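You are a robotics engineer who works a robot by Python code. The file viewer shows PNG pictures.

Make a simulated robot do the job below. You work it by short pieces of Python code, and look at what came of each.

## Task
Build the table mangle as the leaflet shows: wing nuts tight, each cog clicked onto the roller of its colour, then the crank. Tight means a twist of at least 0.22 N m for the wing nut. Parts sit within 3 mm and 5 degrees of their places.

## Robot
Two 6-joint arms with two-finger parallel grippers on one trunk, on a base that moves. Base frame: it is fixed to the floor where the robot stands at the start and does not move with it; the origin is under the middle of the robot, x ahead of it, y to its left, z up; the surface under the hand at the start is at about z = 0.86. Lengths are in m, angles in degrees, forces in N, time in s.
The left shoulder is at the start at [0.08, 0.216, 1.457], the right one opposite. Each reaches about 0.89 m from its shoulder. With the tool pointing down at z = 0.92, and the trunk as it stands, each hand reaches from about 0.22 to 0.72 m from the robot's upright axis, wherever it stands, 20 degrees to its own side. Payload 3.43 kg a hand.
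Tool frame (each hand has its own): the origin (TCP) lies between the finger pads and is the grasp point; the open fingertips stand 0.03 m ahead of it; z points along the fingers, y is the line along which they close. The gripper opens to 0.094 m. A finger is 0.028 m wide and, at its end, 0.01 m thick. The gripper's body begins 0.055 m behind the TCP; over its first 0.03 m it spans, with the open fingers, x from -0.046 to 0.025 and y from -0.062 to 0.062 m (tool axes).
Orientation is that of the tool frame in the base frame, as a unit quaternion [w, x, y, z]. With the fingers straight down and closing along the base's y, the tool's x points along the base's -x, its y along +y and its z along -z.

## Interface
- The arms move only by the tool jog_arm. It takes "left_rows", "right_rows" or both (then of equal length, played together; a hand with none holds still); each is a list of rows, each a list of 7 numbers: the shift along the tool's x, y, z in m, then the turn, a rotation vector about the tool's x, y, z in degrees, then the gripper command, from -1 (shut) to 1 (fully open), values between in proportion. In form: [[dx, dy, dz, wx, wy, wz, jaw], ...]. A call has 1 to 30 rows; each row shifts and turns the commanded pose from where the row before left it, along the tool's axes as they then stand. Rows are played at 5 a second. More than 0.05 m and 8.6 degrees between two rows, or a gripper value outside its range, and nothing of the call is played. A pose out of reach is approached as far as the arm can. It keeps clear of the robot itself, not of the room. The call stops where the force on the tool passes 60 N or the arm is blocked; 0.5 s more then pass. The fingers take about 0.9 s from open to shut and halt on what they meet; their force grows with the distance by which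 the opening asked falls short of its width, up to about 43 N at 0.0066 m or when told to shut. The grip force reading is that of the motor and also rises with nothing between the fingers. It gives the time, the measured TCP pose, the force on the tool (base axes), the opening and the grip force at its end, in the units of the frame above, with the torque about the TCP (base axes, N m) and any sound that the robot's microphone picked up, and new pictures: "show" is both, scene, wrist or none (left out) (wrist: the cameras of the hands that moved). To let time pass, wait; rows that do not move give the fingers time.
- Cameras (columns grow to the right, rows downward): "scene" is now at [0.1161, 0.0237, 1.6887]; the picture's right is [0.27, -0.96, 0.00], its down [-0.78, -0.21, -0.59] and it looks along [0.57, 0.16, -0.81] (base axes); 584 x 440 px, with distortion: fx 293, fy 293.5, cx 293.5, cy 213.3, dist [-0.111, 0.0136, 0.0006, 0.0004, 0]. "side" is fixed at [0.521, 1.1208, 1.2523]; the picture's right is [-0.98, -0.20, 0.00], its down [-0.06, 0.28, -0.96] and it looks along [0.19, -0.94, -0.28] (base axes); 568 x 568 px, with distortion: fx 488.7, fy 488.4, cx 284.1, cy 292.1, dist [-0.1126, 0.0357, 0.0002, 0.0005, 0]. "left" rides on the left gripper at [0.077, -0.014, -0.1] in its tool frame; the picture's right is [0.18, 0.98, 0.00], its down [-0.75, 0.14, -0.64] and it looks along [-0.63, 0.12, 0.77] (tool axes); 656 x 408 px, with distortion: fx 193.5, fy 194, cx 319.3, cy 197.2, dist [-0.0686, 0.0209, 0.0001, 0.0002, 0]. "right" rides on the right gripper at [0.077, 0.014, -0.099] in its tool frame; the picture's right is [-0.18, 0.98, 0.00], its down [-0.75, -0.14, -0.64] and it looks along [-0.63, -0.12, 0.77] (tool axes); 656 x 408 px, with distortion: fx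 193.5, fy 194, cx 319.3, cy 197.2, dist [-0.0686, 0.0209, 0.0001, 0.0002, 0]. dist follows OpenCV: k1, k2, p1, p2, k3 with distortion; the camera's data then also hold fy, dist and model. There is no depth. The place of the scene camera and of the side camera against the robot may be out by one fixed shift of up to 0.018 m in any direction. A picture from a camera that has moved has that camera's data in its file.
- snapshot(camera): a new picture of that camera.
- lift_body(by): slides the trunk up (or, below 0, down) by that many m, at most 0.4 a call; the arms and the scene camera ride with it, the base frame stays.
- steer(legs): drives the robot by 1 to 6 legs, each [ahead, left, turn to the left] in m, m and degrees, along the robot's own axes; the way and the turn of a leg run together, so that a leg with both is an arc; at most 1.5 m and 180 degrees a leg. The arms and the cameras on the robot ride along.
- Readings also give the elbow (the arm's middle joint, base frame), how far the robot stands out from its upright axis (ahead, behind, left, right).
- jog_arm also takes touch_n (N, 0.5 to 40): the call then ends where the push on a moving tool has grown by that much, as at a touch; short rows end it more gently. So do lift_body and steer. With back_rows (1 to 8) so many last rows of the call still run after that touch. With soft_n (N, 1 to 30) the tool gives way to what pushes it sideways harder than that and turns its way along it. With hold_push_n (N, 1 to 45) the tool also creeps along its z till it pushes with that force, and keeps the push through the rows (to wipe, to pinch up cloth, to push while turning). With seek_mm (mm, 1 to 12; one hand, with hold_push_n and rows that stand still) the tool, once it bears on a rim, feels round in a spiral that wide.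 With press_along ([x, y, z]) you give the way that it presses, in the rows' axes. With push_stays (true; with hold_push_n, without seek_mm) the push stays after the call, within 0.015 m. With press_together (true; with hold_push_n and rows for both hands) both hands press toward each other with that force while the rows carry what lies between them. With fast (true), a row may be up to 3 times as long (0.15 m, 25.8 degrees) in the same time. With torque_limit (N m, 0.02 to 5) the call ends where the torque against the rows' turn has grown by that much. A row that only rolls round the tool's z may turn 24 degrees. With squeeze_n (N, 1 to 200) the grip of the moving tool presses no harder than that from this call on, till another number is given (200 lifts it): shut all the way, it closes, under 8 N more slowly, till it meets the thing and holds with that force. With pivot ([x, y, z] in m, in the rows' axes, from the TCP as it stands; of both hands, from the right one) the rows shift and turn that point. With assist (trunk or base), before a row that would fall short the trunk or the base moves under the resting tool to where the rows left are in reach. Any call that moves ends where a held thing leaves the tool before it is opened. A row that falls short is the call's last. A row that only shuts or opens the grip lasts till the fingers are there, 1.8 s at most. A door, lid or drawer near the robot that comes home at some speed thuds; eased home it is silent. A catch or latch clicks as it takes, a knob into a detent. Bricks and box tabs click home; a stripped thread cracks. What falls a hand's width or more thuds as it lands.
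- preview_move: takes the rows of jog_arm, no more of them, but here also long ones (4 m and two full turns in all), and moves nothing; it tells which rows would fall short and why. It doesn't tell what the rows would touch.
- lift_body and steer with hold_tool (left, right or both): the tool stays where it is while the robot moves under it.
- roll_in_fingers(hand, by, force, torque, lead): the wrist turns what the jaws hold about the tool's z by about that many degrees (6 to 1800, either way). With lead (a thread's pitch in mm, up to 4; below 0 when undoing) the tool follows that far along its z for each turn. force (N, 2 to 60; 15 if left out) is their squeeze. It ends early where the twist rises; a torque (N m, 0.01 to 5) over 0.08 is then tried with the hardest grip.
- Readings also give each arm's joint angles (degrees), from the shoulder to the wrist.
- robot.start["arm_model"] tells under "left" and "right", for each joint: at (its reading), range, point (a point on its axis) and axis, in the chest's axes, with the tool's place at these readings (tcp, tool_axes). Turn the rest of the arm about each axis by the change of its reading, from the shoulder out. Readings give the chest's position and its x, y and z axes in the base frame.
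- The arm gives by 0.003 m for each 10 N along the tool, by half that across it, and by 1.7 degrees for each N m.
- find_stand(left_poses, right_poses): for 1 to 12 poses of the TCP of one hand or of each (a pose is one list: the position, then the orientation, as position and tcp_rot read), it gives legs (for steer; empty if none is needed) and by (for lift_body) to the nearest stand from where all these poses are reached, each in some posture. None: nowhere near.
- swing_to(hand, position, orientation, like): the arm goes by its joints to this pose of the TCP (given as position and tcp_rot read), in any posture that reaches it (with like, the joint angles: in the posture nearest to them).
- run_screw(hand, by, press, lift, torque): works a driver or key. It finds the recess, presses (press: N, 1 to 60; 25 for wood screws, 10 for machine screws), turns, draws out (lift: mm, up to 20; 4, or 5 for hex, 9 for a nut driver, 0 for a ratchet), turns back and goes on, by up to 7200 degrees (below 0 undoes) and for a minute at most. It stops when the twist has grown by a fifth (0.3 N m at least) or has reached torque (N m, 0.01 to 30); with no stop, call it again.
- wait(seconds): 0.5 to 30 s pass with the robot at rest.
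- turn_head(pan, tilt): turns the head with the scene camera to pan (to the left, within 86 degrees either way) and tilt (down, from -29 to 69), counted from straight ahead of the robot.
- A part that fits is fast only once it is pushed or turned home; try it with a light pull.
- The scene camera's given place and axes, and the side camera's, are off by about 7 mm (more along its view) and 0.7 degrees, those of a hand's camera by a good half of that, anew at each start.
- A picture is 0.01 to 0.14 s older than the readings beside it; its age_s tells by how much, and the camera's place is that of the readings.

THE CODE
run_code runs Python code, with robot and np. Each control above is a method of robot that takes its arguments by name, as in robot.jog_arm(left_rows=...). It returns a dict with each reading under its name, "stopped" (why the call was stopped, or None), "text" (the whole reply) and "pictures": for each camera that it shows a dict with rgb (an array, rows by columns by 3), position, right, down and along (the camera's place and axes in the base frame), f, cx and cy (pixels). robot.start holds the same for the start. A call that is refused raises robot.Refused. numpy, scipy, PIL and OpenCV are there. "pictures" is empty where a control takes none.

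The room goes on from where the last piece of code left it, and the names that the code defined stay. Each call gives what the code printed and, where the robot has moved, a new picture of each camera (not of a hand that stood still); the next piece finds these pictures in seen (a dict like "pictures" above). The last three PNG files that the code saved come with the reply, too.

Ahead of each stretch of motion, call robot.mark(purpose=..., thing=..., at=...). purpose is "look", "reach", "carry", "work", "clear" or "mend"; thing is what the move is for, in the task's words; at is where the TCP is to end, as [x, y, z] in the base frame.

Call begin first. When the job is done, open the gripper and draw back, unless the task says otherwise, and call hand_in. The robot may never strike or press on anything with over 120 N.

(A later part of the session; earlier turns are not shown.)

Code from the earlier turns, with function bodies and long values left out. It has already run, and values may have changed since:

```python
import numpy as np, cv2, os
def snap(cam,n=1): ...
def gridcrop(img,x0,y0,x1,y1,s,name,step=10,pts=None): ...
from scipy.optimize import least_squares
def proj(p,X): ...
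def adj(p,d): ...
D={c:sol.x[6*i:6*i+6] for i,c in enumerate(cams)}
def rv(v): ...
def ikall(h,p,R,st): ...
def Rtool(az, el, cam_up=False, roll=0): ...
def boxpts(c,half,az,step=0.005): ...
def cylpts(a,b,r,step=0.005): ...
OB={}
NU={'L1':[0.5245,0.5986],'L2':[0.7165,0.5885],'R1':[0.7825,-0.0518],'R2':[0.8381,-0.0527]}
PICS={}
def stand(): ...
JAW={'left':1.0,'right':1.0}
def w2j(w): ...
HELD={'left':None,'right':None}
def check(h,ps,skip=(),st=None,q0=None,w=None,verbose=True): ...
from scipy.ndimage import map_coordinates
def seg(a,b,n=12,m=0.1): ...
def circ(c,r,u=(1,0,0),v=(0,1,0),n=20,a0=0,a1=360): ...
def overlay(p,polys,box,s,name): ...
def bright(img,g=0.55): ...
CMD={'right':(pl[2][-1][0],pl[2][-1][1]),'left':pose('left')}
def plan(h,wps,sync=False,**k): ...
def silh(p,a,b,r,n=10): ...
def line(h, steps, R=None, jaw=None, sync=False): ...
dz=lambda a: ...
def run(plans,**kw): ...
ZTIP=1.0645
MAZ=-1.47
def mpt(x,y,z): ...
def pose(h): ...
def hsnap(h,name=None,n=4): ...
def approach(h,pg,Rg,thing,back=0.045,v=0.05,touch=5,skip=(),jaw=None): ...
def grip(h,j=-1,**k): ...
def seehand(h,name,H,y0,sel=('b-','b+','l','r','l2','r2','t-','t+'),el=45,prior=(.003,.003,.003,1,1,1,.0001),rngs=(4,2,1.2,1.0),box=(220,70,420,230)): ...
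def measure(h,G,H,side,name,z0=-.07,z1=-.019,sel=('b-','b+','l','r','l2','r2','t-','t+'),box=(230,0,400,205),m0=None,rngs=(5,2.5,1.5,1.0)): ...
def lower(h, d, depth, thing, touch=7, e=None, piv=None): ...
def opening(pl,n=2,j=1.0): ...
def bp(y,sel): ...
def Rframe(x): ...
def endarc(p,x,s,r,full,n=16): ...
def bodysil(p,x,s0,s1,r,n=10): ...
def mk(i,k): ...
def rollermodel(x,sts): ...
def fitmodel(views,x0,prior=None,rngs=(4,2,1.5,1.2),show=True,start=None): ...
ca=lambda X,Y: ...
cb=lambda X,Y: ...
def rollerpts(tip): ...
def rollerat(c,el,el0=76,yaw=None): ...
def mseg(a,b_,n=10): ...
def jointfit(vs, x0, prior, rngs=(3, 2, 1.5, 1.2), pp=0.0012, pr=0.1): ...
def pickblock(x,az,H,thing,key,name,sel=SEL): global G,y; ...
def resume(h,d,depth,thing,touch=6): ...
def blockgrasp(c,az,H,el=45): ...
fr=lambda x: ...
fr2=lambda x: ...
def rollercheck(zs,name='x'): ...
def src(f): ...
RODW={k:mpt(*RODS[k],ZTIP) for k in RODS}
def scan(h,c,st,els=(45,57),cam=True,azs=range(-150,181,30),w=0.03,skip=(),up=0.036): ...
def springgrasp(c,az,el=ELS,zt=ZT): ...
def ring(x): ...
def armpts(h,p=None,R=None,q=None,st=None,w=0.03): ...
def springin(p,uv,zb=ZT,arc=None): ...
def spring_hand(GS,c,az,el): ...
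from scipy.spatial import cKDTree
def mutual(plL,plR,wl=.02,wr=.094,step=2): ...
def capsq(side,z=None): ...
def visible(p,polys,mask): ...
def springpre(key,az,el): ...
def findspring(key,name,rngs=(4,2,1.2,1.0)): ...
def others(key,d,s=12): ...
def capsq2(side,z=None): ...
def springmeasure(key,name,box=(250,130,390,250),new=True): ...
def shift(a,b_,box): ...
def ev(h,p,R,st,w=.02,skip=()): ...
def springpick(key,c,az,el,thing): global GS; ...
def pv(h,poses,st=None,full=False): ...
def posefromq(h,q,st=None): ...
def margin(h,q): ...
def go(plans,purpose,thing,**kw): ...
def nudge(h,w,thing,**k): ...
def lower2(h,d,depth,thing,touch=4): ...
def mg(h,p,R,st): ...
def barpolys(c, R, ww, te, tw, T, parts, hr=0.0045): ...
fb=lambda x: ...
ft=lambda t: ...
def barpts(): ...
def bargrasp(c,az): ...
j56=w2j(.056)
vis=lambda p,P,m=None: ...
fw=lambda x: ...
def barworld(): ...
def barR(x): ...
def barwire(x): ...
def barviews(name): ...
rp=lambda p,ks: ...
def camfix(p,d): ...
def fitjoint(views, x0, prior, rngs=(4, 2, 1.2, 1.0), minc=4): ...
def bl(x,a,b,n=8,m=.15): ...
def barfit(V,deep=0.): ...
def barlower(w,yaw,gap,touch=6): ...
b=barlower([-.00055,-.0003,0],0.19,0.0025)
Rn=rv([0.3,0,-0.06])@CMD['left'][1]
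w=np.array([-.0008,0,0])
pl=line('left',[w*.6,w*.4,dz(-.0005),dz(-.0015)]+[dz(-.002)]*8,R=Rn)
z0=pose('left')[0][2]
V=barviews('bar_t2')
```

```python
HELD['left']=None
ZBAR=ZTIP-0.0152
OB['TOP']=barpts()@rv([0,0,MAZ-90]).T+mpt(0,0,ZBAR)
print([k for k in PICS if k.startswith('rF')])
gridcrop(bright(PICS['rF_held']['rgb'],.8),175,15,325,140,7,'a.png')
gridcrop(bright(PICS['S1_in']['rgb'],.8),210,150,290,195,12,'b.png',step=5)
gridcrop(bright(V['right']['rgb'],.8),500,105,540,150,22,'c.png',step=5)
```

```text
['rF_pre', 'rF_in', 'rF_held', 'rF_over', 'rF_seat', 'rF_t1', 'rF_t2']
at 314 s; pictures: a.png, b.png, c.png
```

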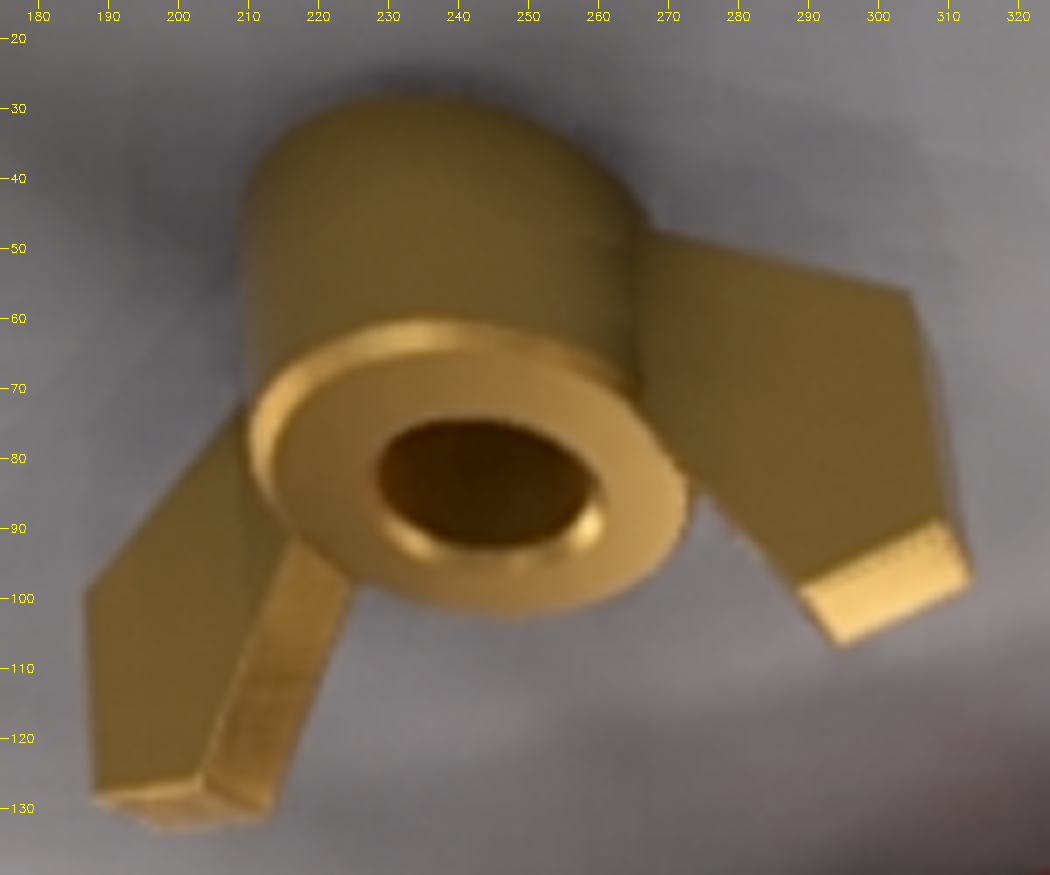

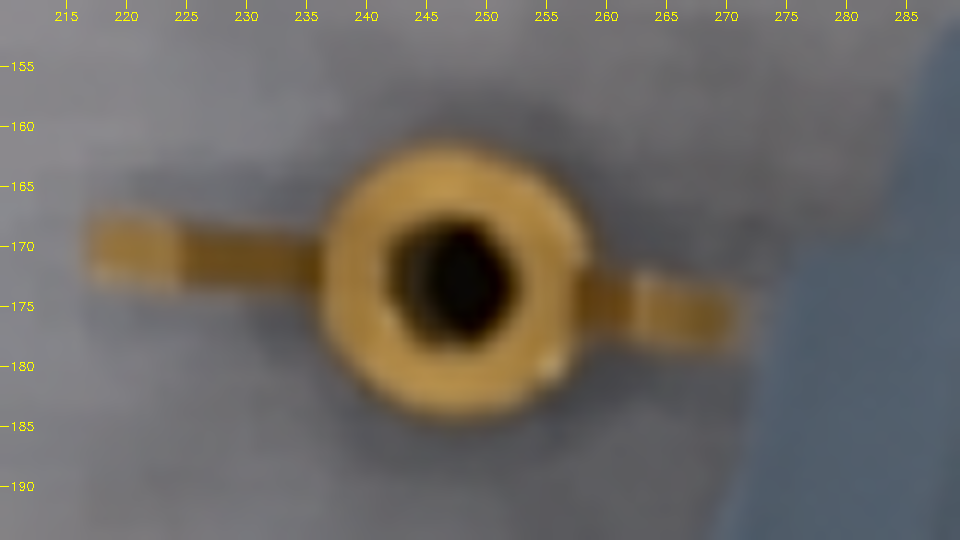

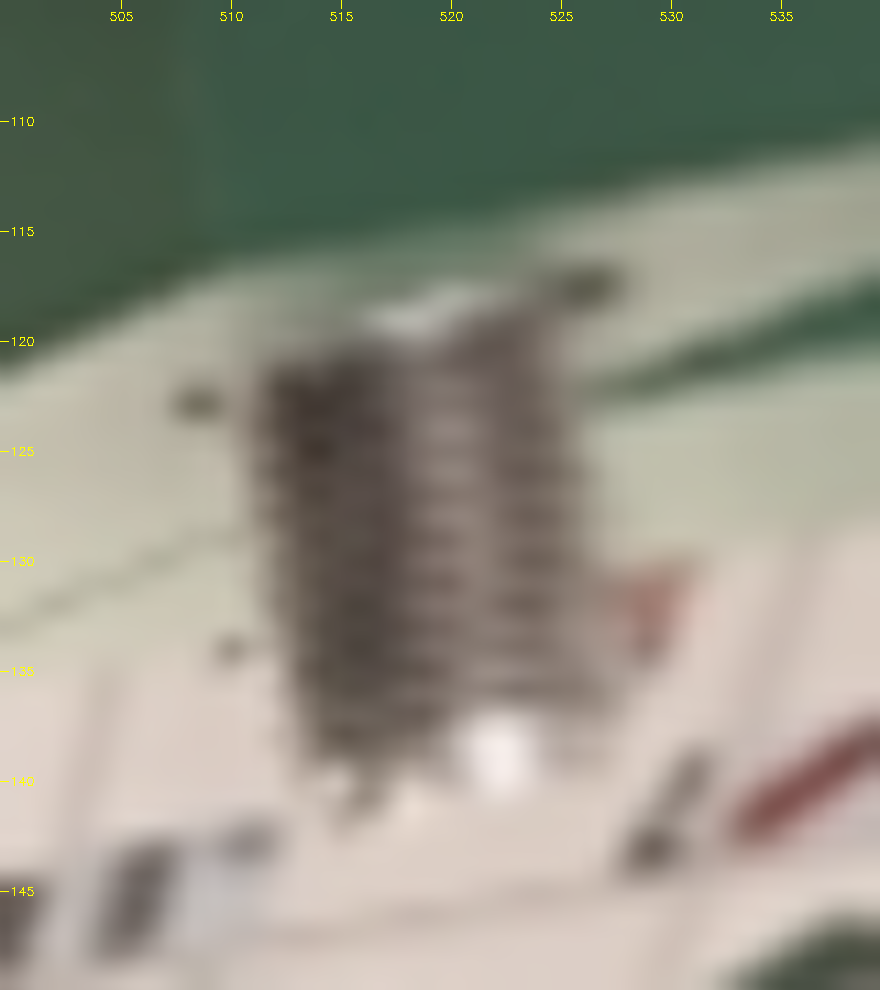

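```python
pn=adj(PICS['rF_held'],D['right'])
obs=[((-1,'lo',1),(304.5,56)),((-1,'to',1),(308.5,88.7)),((-1,'ti',1),(288.5,99)),((-1,'to',-1),(313.2,97.3)),((-1,'ti',-1),(294.7,106.7)),
     ((1,'lo',1),(186.5,99.5)),((1,'to',1),(187.7,128.5)),((1,'ti',1),(203.3,125.3)),((1,'ti',-1),(213.2,130.7)),((1,'to',-1),(197.5,133.3)),((1,'rt',1),(216.5,91.5)),((1,'rt',-1),(225.5,97.5)),((-1,'rb',1),(267.7,47.5))]
def nutpt(x,k):
    s,n,f=k; r_,z_={'lo':(x[4],x[5]),'to':(x[6],x[8]),'ti':(x[7],x[8]),'rt':(x[9]-.0005,x[10]),'rb':(x[9],x[11])}[n]
    return rv([0,0,x[3]])@[s*r_,f*x[12],z_]+x[:3]
best=None
for az in (-60,-45,120,135):
  for sg in (1,-1):
    x0=np.array([.838,-.053,.859,az,.02,.01,.02,.014,.02,.009,.010,.002,.002*sg])
    def rs(x):
        r=[proj(pn,[nutpt(x,k)])[0]-u for k,u in obs]
        r.append(proj(pn,[x[:3]+dz(x[10])])[0]-[244.3,83.7])
        return np.r_[np.concatenate(r),(x[2]-.8592)/.0001,(x[9]-.009)/.0002,(x[10]-.010)/.001]
    s=least_squares(rs,x0,x_scale=[.001]*3+[1]+[.001]*9)
    if best is None or s.cost<best.cost: best=s
print(best.cost,best.x.round(4))
x=best.x; fh=lambda y:[circ([y[0],y[1],y[2]],y[3],n=24),circ([y[0],y[1],y[2]],y[4],n=20)]
y=fitmodel([(pn,fh)],[x[0],x[1],x[2]+x[10],.008,.0043],np.array([.001,.001,.001,.001,.001]),rngs=(3,2,1.5))
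a=np.degrees(np.arctan2(*(pn['position']-x[:3])[1::-1]))
overlay(pn,fh(y)+[np.array([nutpt(x,k) for k,_ in obs]),circ(x[:3],.009,n=14,a0=a-80,a1=a+80)]+silh(pn,x[:3],x[:3]+dz(.009),.009,6),(175,15,325,140),7,'a.png')
```

```text
15.957901184626508 [  0.839   -0.0512   0.8592 270.7845   0.0198   0.01     0.0197   0.0139   0.0202   0.0091   0.0107   0.0033  -0.0019]
fit [ 0.839  -0.0512  0.8699  0.0082  0.0042] n 42 med res px 0.52 sd [0.0007 0.0004 0.0006 0.0001 0.0001]
at 314 s; pictures: a.png
```

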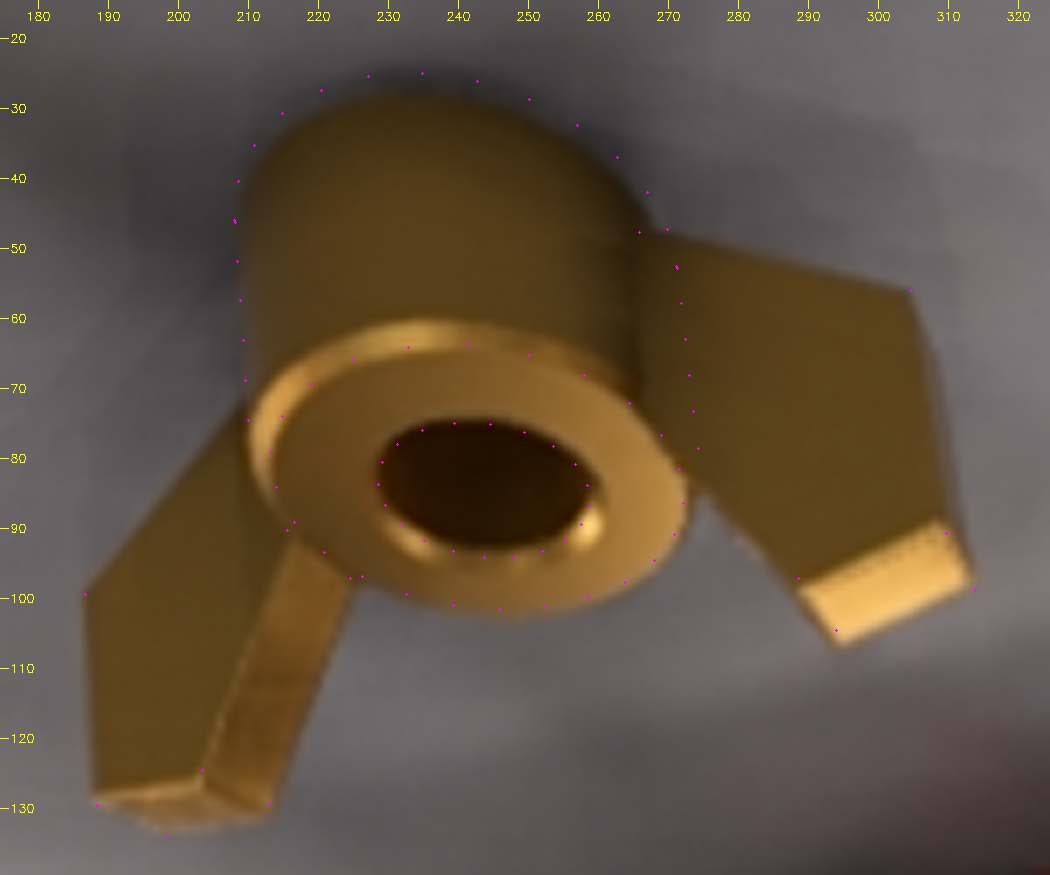

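```python
HN=0.0105; ZTL=0.8585
def nutpolys(c,az,cam=None,parts='obw',R=None):
    R=rv([0,0,az]) if R is None else R; c=np.array(c); P=[]; T=lambda Q:Q@R.T+c
    if 'o' in parts: P+=[T(circ((0,0,HN-.0003),.0087,n=12,a0=a,a1=a+130)) for a in (25,205)]
    if 'b' in parts: P+=[T(circ((0,0,HN-.0003),.0043,n=16))]
    if 'w' in parts:
        for s in (1,-1):
            P+=[T(seg((s*.0142,f*.0019,.0208),(s*.0197,f*.0019,.0197),5,.1)) for f in (1,-1)]+[T(seg((s*.0198,-.0019,.0197),(s*.0198,.0019,.0197),3,.2)),T(seg((s*.014,-.0019,.0208),(s*.014,.0019,.0208),3,.2))]
    return P
def nutscore(p,c,az):
    img=p['rgb'].astype(float); g=img[:,:,0]-img[:,:,2]; R=rv([0,0,az])
    on=np.r_[circ((0,0,HN),.0065,n=16),[[s*r_,0,z_] for s in (1,-1) for r_,z_ in ((.012,.015),(.015,.02),(.017,.02),(.019,.0197))]*2]@R.T+c
    f=lambda Q:map_coordinates(g,proj(p,Q)[:,::-1].T,order=1,mode='nearest')
    return f(on).mean()-0.6*f(np.array([[0,0,HN]])+c).mean()
def findnut(p,c0,az0=None,rad=.005,zb=ZTL,show='a.png',parts='obw'):
    best=None
    for az in (range(0,180,10) if az0 is None else np.arange(az0-12,az0+13,4)):
        for dx in np.arange(-rad,rad+1e-6,.001):
            for dy in np.arange(-rad,rad+1e-6,.001):
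                c=np.array([c0[0]+dx,c0[1]+dy,zb]); s=nutscore(p,c,az)
                if best is None or s>best[0]: best=(s,c,az)
    x=fitmodel([(p,lambda x:nutpolys(x[:3],x[3],parts=parts))],np.r_[best[1],best[2]],np.array([.0015,.0015,.0001,6]),rngs=(2,1.2,1.0))
    u=np.round(proj(p,[x[:3]+dz(.012)])[0]).astype(int); pb=dict(p); pb['rgb']=bright(p['rgb'],.8)
    if show: overlay(pb,nutpolys(x[:3],x[3]),(max(u[0]-40,0),max(u[1]-40,0),u[0]+40,u[1]+40),10,show)
    return x
NUT={}
NUT['L2']=findnut(adj(PICS['bar_pre'],D['left']),NU['L2'],show='a.png')
findnut(adj(PICS['S1_seat'],D['left']),NU['L2'],show=None)
NUT['L1']=findnut(adj(PICS['S1_in'],D['left']),NU['L1'],show='b.png')
findnut(adj(PICS['S3_near'],D['left']),NU['L1'],show=None)
for k in ('R1','R2'): NUT[k]=findnut(adj(PICS['S4_t1'],D['left']),NU[k],show='c.png')
```

```text
fit [  0.7169   0.5883   0.8585 148.2226] n 70 med res px 0.13 sd [0.0001 0.0001 0.0001 0.4007]
fit [  0.7161   0.5887   0.8585 147.5429] n 70 med res px 0.17 sd [0.0001 0.0001 0.0001 0.3736]
fit [  0.5238   0.6006   0.8585 166.4707] n 72 med res px 0.19 sd [0.0001 0.     0.0001 0.1875]
fit [  0.5243   0.6002   0.8585 165.9843] n 71 med res px 0.12 sd [0.0001 0.0001 0.0001 0.4673]
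fit [  0.7829  -0.0502   0.8585 130.0921] n 71 med res px 0.19 sd [0.0001 0.0001 0.0001 0.4203]
fit [ 0.8378 -0.0513  0.8585 90.1279] n 71 med res px 0.16 sd [0.0001 0.0001 0.0001 0.3598]
at 314 s; pictures: a.png, b.png, c.png
```

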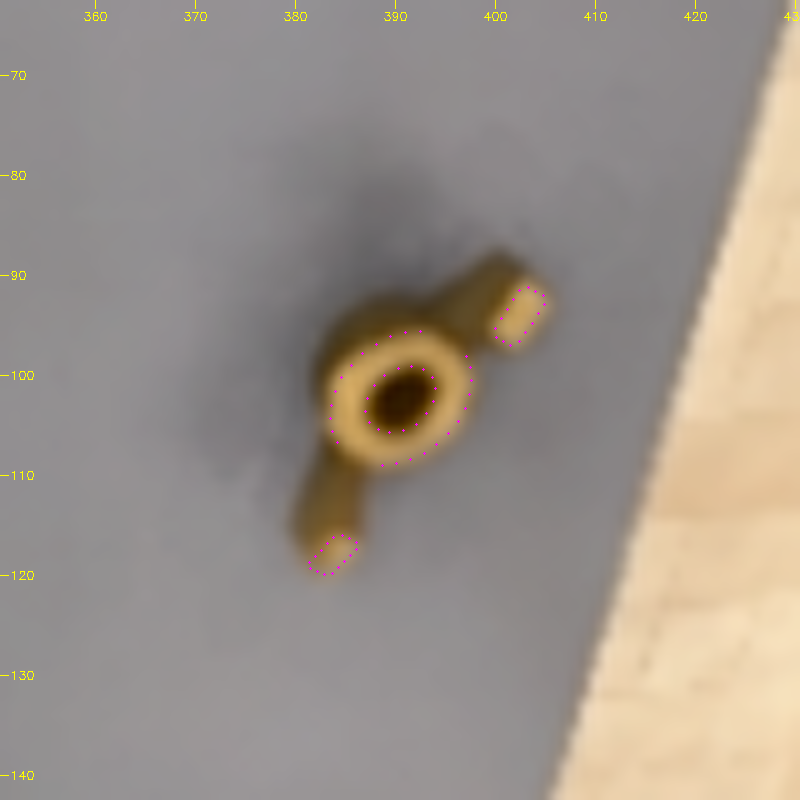

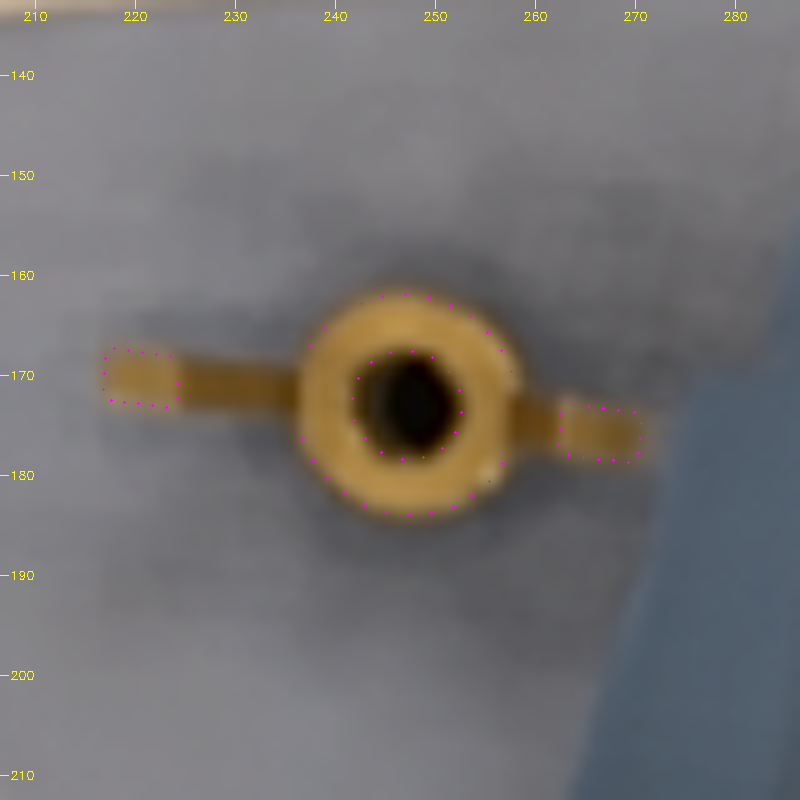

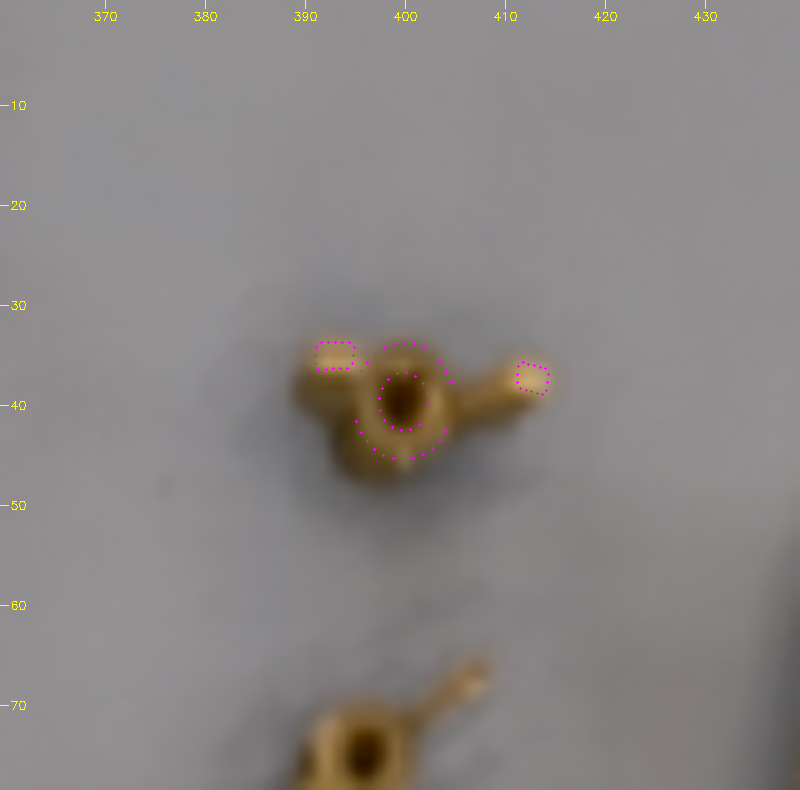

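```python
def spinclear(h,rod,other,z=0.017,w=.048):
    tr=cKDTree(other); out=[]
    for az in range(-200,120,30):
        p=RODW[rod]+dz(z); R=Rtool(az,90); s=ikall(h,p,R,stand()); q=min(s,key=lambda q:q[5])
        out.append(round(tr.query(armpts(h,p,R,q=q,w=w))[0].min()*1000))
    return out
for sh in ([0,0,0],[-0.02,-0.03,0],[-0.01,-0.04,0]):
    P=armpts('right',CMD['right'][0]+sh,CMD['right'][1],w=.03); print(sh,spinclear('left','NR',P),min(spinclear('left','FR',P)))
for rod in ('FR','NR'):
    print(rod,[(az,ev('left',RODW[rod]+dz(.04),Rtool(az,90),stand())[:26]) for az in (110,-50,-200)])
    print(pv('left',[(RODW[rod]+dz(.04),Rtool(az,90)) for az in (-90,-20,50,110,50,-20,-50,-120,-200)]))
def nutgrasp(x,flip=0): return np.r_[x[:2],ZTL+0.0025+0.030],Rtool(x[3]-180+flip,90)
pgN,RgN=nutgrasp(NUT['L2']); preN=pgN+dz(.045); j34=w2j(.034)
p0,R0=CMD['left']; JAW['left']=j56
plL=opening(plan('left',[(p0+dz(.04),R0,j56,0.10),([0.70,0.33,1.112],Rtool(-70,79),w2j(.045)),([0.725,0.52,1.04],Rtool(-42,87),j34),(preN+dz(.03),RgN,j34),(preN,RgN,j34,0.1)]),n=2,j=j56); JAW['left']=-1.
OB['arm']=armpts('right',w=.03); check('left',plL[2][:5],skip=('TOP',)); check('left',plL[2][5:])
```

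```text
[0, 0, 0] [26, 26, 35, 40, 25, 22, 26, 31, 8, 20, 40] 38
[-0.02, -0.03, 0] [60, 60, 70, 75, 59, 57, 60, 64, 39, 42, 72] 68
[-0.01, -0.04, 0] [66, 64, 69, 81, 65, 62, 66, 64, 42, 44, 72] 68
FR [(110, 'q4 39 q6 -94 q7 157 m15 (1'), (-50, 'q4 39 q6 -94 q7 -3 m18 (12'), (-200, 'q4 39 q6 -94 q7 -153 m18 (')]
ok
NR [(110, 'q4 60 q6 -104 q7 161 m11 ('), (-50, 'q4 60 q6 -104 q7 1 m11 (12'), (-200, 'q4 60 q6 -104 q7 -149 m11 ')]
ok
left rows 5 ikerr 0.0000 margin 7 maxdq 2 q [-24, 25, 0, 90, 12, -108, -53] [(37, 'f+', 'BROLL', 0), (76, 'f+', 'WROLL', 0), (79, 'cam', 'rodNL', 0), (87, 'cam', 'rodFL', 0)]
left rows 18 ikerr 0.0000 margin 6 maxdq 6 q [13, 30, 0, 55, 0, -85, -35] [(25, 'f-', 'TOP', 0), (27, 'f+', 'L2', 17), (36, 'f-', 'rodFL', 6), (42, 'f-', 'spFL', 6), (45, 'f+', 'table', 17)]
at 314 s; pictures: scene, side
```

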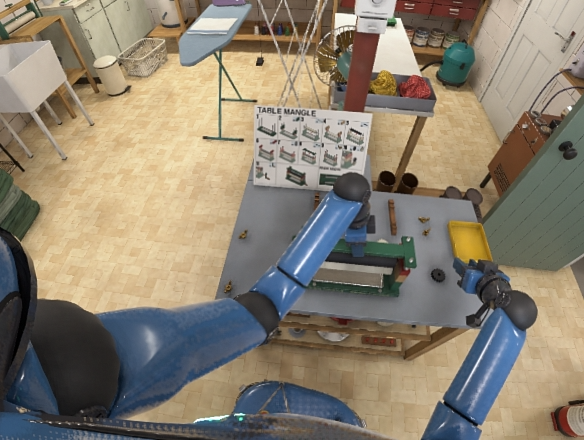

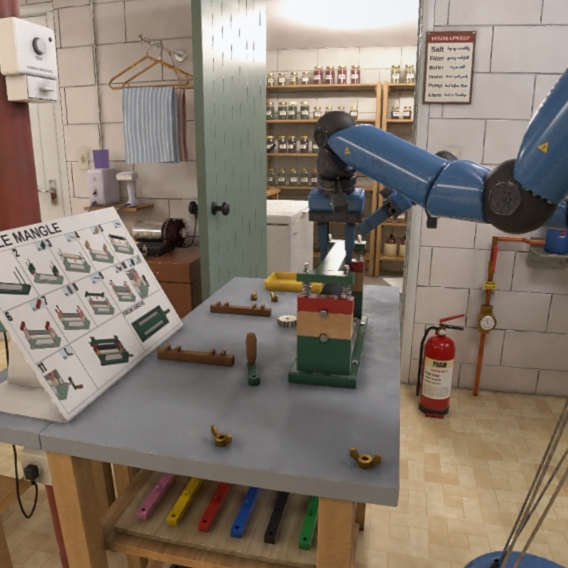

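```python
plR=plan('right',[(CMD['right'][0]+[-0.02,-0.03,-0.008],Rtool(0,40))],v=0.08)
r=go({'left':plL,'right':plR},'reach','first wing nut')
if r:
    pN=hsnap('left','L2_pre',n=6); x=findnut(pN,NUT['L2'],az0=NUT['L2'][3],rad=.003)
    V=dict(side=adj(snap('side',8),D['side']),right=hsnap('right','bar_on_R',n=8))
    gridcrop(V['side']['rgb'],285,225,375,305,11,'b.png'); gridcrop(V['right']['rgb'],420,30,620,180,5,'c.png')
```

```text
left p [0.7172, 0.5887, 0.9354] F [-0.7, 0.2, -0.3] T [-0.01, -0.02, -0.04] w 0.0345 gf 0.1 q [13.2, 29.8, 0.0, 54.5, 0.2, -84.4, -35.1]
right p [0.5255, -0.0751, 1.0666] F [0.6, -0.3, 0.1] T [0.0, -0.04, 0.05] w 0.0305 gf 0.0 q [29.9, -4.2, 0.0, 111.4, 31.7, -68.1, -40.8]
t 319.3 stopped None chest [0.0784, 0.3594, 1.5041] {}
   left cam [0.7167 0.5885 0.9352] err mm [-0.3  0.2 -0.8] rot [-0.19  0.12  0.04]
   right cam [ 0.5256 -0.0744  1.0663] err mm [-0.4  0.6 -0.7] rot [ 0.21  0.1  -0.43]
fit [  0.7162   0.5885   0.8585 147.0461] n 72 med res px 0.21 sd [0.0001 0.0001 0.0001 0.2665]
at 319 s; pictures: scene, right, left, side, a.png, b.png, c.png
```

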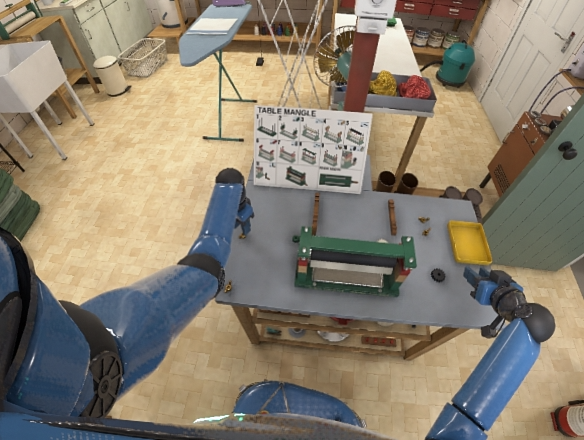

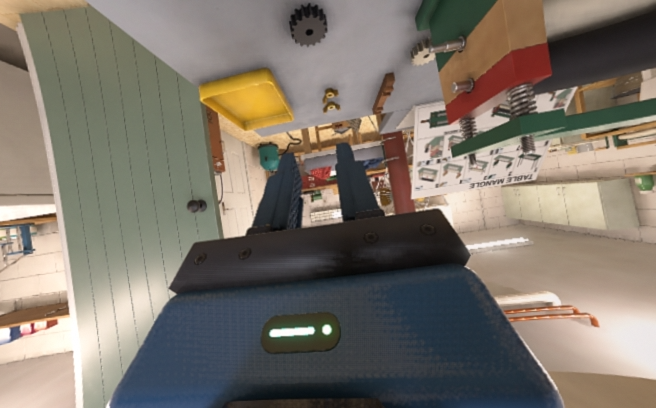

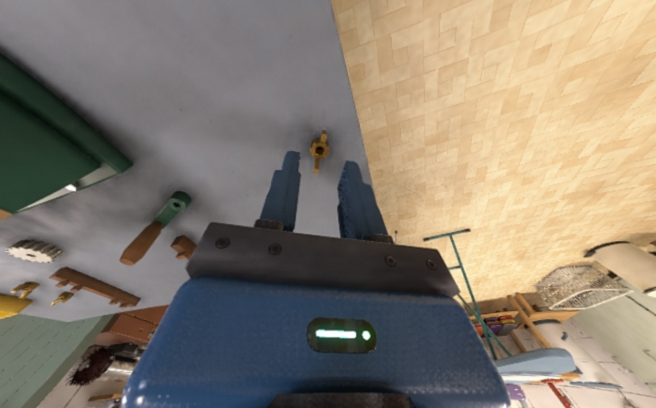

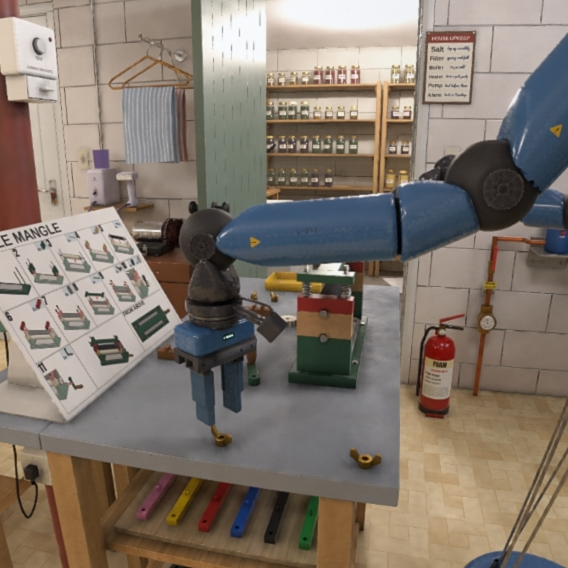

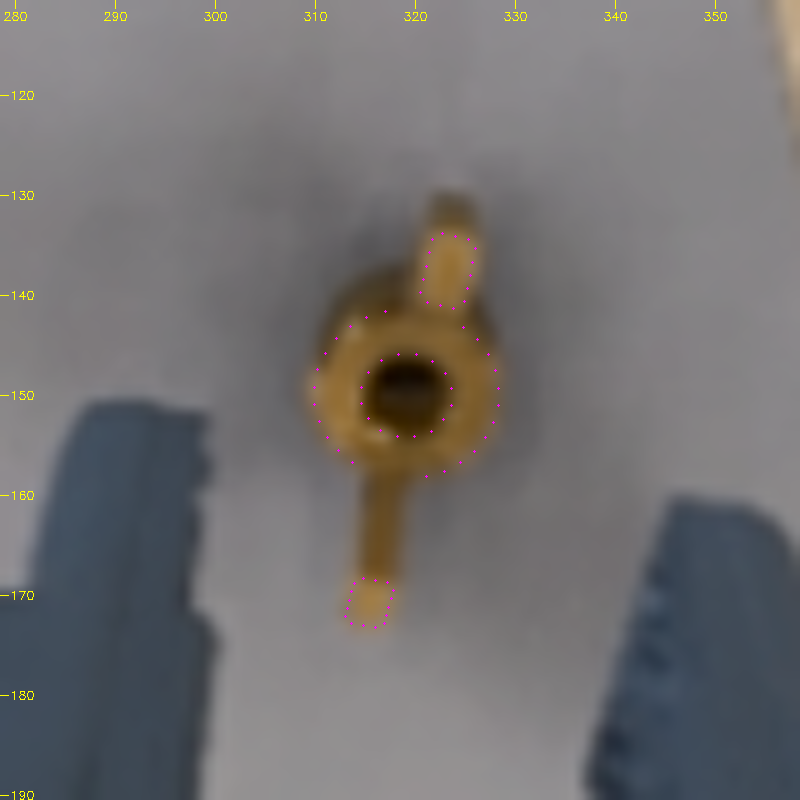

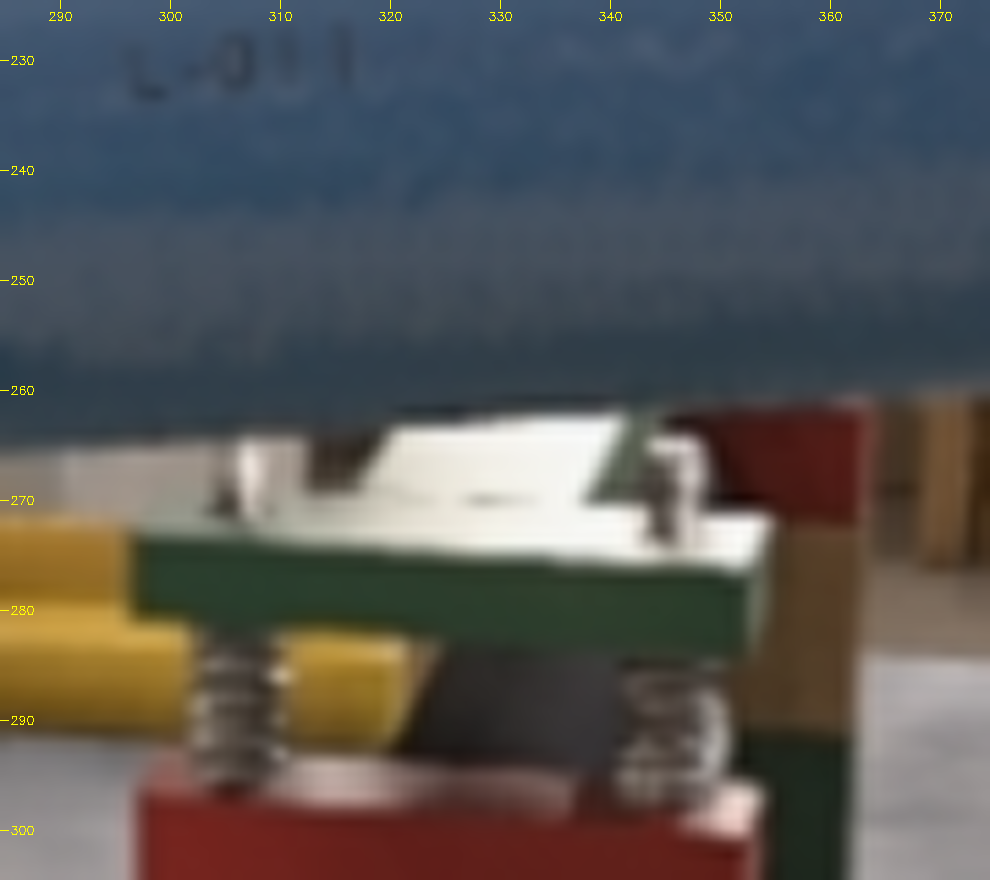

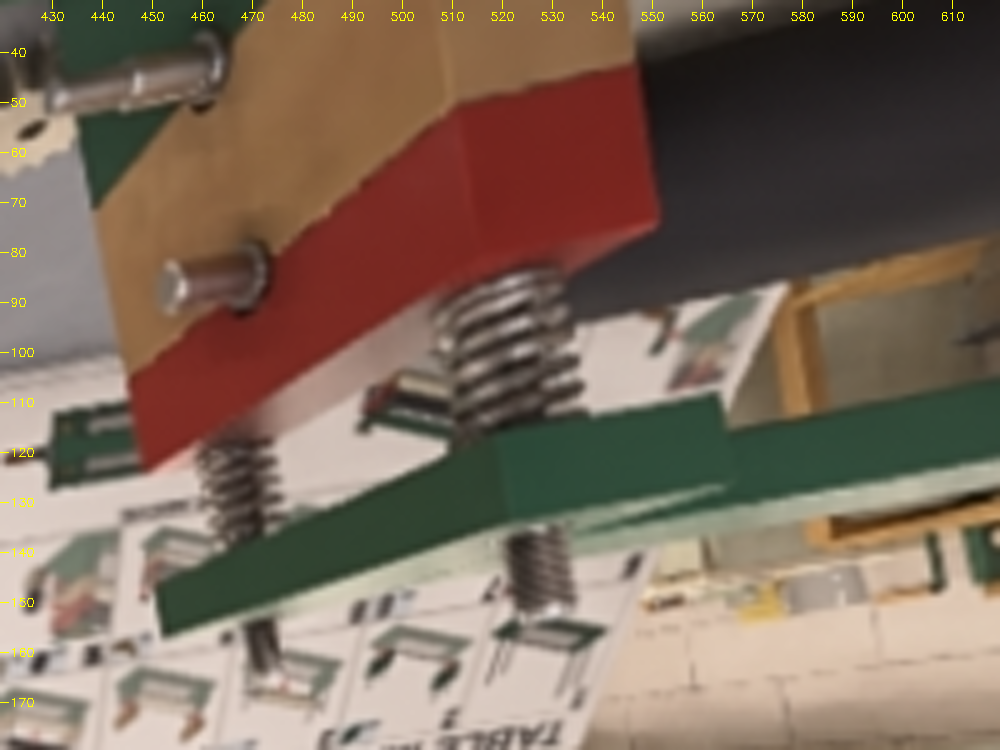

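```python
def nutdown(h,x,key,thing,flip=0,jaw=None):
    pg,Rg=nutgrasp(x,flip); pl=plan(h,[(pg+dz(.015),Rg,jaw,0.09),(pg,Rg,None,0.04)],sync=True,blend=0.4); check(h,pl[2],skip=(key,))
    r=go({h:pl},'reach',thing); p=hsnap(h,key+'_in',n=6); x=findnut(p,x,az0=x[3],rad=.002); pt,Rt=pose(h)
    g=Rt.T@(x[:3]-pt); print('nut base in tool mm',(g*1000).round(2),'wing angle',round((x[3]-np.degrees(np.arctan2(Rt[1,0],Rt[0,0]))+90)%180-90,1)); return x,g
x,g=nutdown('left',x,'L2','first wing nut')
```

```text
left rows 6 ikerr 0.0000 margin 31 maxdq 4 q [13, 33, 0, 41, 0, -74, -36] [(0, 'f+', 'table', 5), (151, 'f-', 'L1', 0), (153, 'f-', 'crank', 0)]
left p [0.7178, 0.5885, 0.8902] F [0.0, 1.4, 1.7] T [0.01, 0.07, -0.04] w 0.0346 gf 0.0 q [13.2, 33.6, 0.0, 39.4, 0.1, -72.8, -36.4]
t 321.3 stopped None chest [0.0761, 0.3611, 1.504] {}
   left cam [0.7169 0.5891 0.8901] err mm [ 0.7  0.6 -0.9] rot [-0.06 -0.23 -0.07]
fit [  0.7148   0.589    0.8585 147.0361] n 70 med res px 0.28 sd [0.0001 0.0001 0.0001 0.2324]
nut base in tool mm [ 1.79 -1.23 31.57] wing angle 0.1
at 321 s; pictures: scene, left, side, a.png
```

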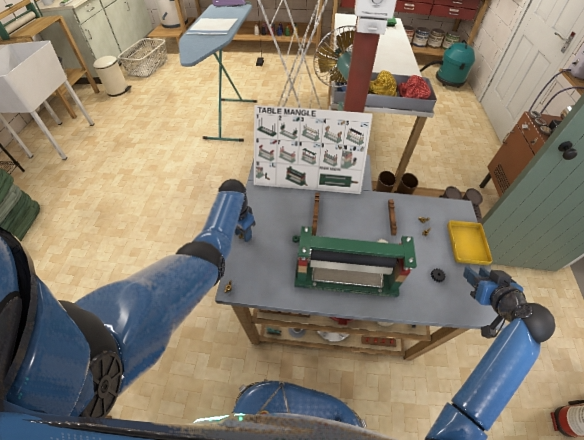

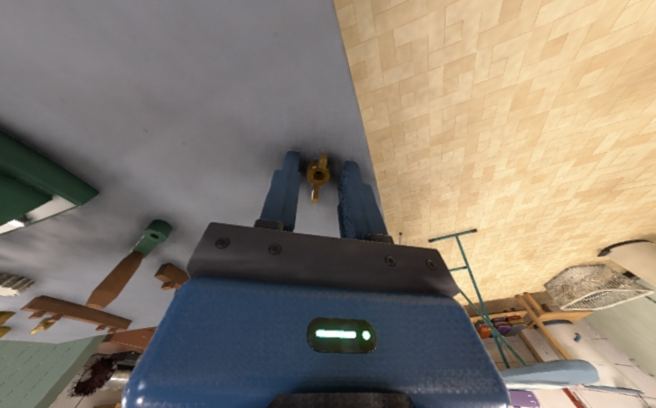

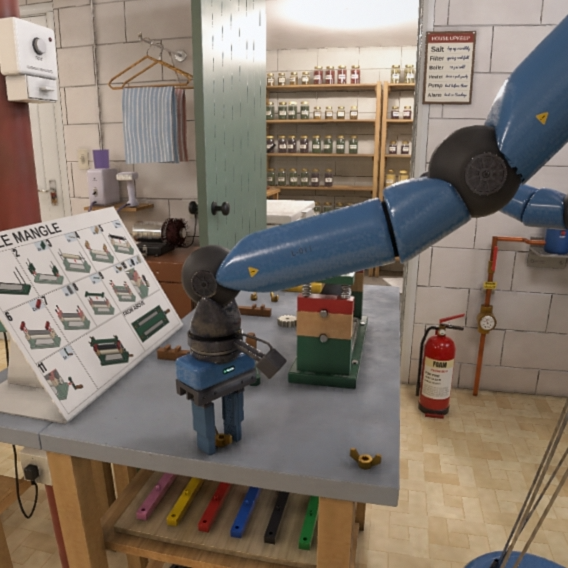

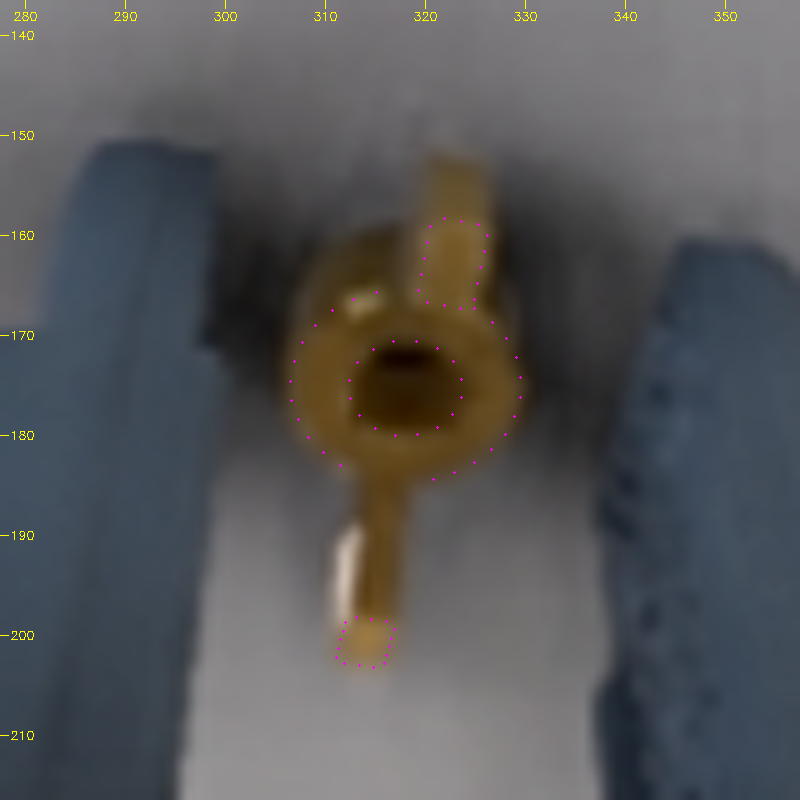

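```python
def recentre(h,x,g,key,thing,up=0.,gain=1.):
    pt,Rt=pose(h); w=Rt@[g[0]*gain,(g[1]-0.0003)*gain,0]; w[2]=up
    pl=line(h,[w*.6,w*.4,np.zeros(3),np.zeros(3)]); robot.mark(purpose='reach',thing=thing,at=pl[2][-1][0].tolist()); r=run({h:pl})
    p=hsnap(h,key+'_in',n=6); x=findnut(p,x,az0=x[3],rad=.002); pt,Rt=pose(h)
    g=Rt.T@(x[:3]-pt); print('nut base in tool mm',(g*1000).round(2)); return x,g
x,g=recentre('left',x,g,'L2','first wing nut',up=.0008,gain=.9)
sd=adj(snap('side',8),D['side']); pt,Rt=pose('left')
overlay(sd,[seg(pt+Rt@[a,s*.0273,.03],pt+Rt@[a,s*.0273,.012],5,0) for a in (-.014,.014) for s in (1,-1)]+[circ(np.r_[x[:2],ZTL],.009,n=16)],(185,405,255,465),14,'b.png')
```

```text
left p [0.7172, 0.5878, 0.8907] F [0.0, -0.7, -0.1] T [-0.02, 0.0, 0.03] w 0.0348 gf 0.1 q [13.2, 32.9, 0.0, 40.9, 0.1, -73.5, -36.3]
t 322.1 stopped None chest [0.0778, 0.3605, 1.504] {'left_mean force': [0.04, -0.05, 0.13], 'right_mean force': [0.31, 0.12, 0.54]}
   left cam [0.717  0.5885 0.8909] err mm [ 2.9  0.3 -0.9] rot [-0.1  -0.28 -0.01]
fit [  0.7156   0.5894   0.8585 148.1595] n 70 med res px 0.21 sd [0.0001 0.0001 0.0001 0.1996]
nut base in tool mm [ 1.76 -0.05 32.43]
at 322 s; pictures: scene, side, a.png, b.png
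```

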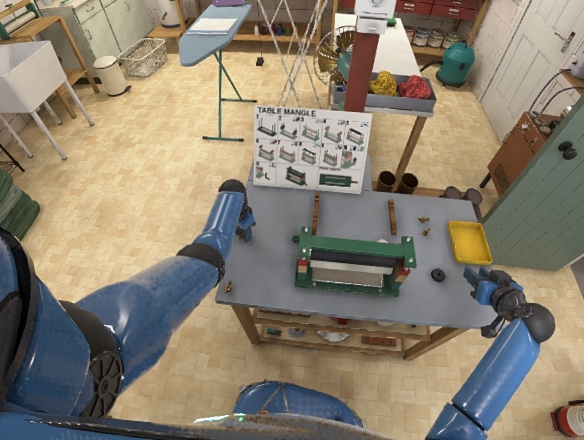

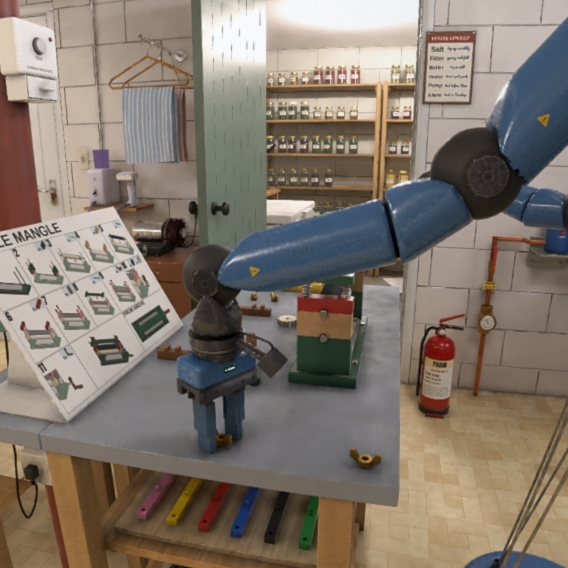

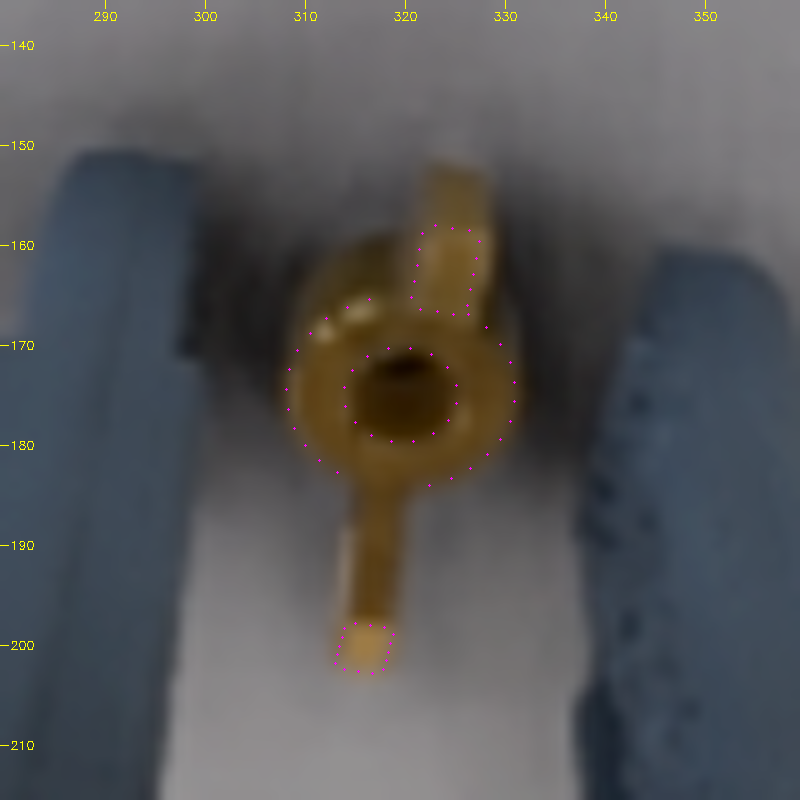

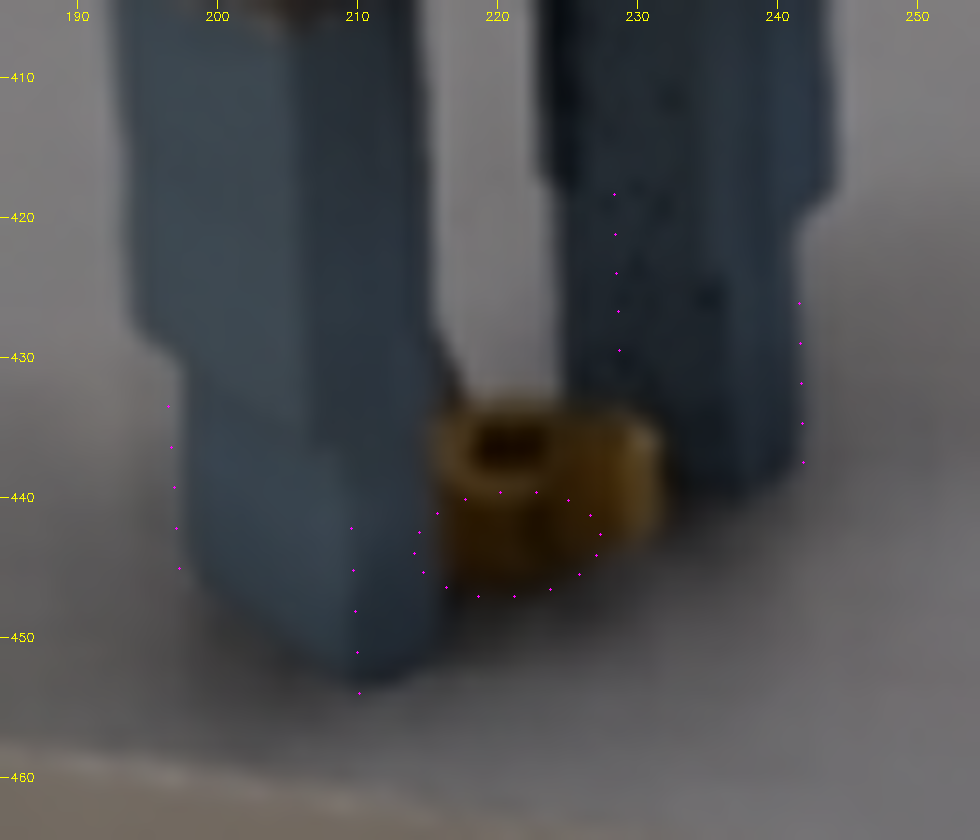

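```python
x,g=recentre('left',x,np.array([.0015,.0003,0]),'L2','first wing nut')
def nutclose(h,x,key,force=30):
    global GN
    r=grip(h,squeeze_n=force); p=hsnap(h,key+'_held',n=6); pt,Rt=pose(h)
    c=pt+Rt@[(Rt.T@(x[:3]-pt))[0],0.0003,(Rt.T@(x[:3]-pt))[2]]
    x=fitmodel([(p,lambda x:nutpolys(x[:3],x[3],parts='bw'))],np.r_[c[:2],x[2],x[3]],np.array([.001,.001,.0001,3]),rngs=(1.5,1.2,1.0))
    pb=dict(p); pb['rgb']=bright(p['rgb'],.7); overlay(pb,nutpolys(x[:3],x[3]),(285,140,355,215),11,'a.png')
    GN=(Rt.T@(x[:3]-pt),Rt.T@rv([0,0,x[3]])); print('held: nut base in tool mm',(GN[0]*1000).round(2))
    HELD[h]=np.r_[cylpts([0,0,0],[0,0,.01],.009,.004),boxpts([0,0,.015],[.02,.002,.005],0,.004)]@GN[1].T+GN[0]; OB.pop(key,None)
if abs(g[0])<0.0008 and abs(g[1])<0.002: nutclose('left',x,'L2')
```

```text
left p [0.7153, 0.5892, 0.8904] F [0.2, -0.3, -0.5] T [-0.01, 0.01, -0.02] w 0.0348 gf 0.0 q [13.3, 32.6, 0.0, 41.3, 0.1, -73.6, -36.4]
t 323.0 stopped None chest [0.078, 0.3605, 1.504] {'left_mean force': [-0.37, 0.04, 0.24], 'right_mean force': [-0.16, -0.37, -0.05]}
   left cam [0.715  0.5894 0.8905] err mm [ 2.2  0.3 -1.3] rot [-0.1  -0.27 -0.01]
fit [  0.7149   0.5892   0.8585 148.0421] n 52 med res px 0.26 sd [0.0001 0.0001 0.0001 0.2154]
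nut base in tool mm [ 0.18 -0.25 31.99]
left p [0.7161, 0.5896, 0.89] F [-0.4, -0.2, 1.8] T [-0.02, 0.02, 0.01] w 0.0171 gf 28.7 q [13.3, 32.7, 0.0, 41.2, 0.1, -73.7, -36.3]
t 324.4 stopped None chest [0.0777, 0.3604, 1.504] {'left_mean force': [-0.11, -0.23, 0.53], 'right_mean force': [-0.21, -0.04, -0.25]}
fit [  0.717    0.5897   0.8585 146.6057] n 43 med res px 0.13 sd [0.0001 0.0001 0.0001 0.1833]
held: nut base in tool mm [-1.11  0.79 32.51]
at 324 s; pictures: scene, left, side, a.png
```

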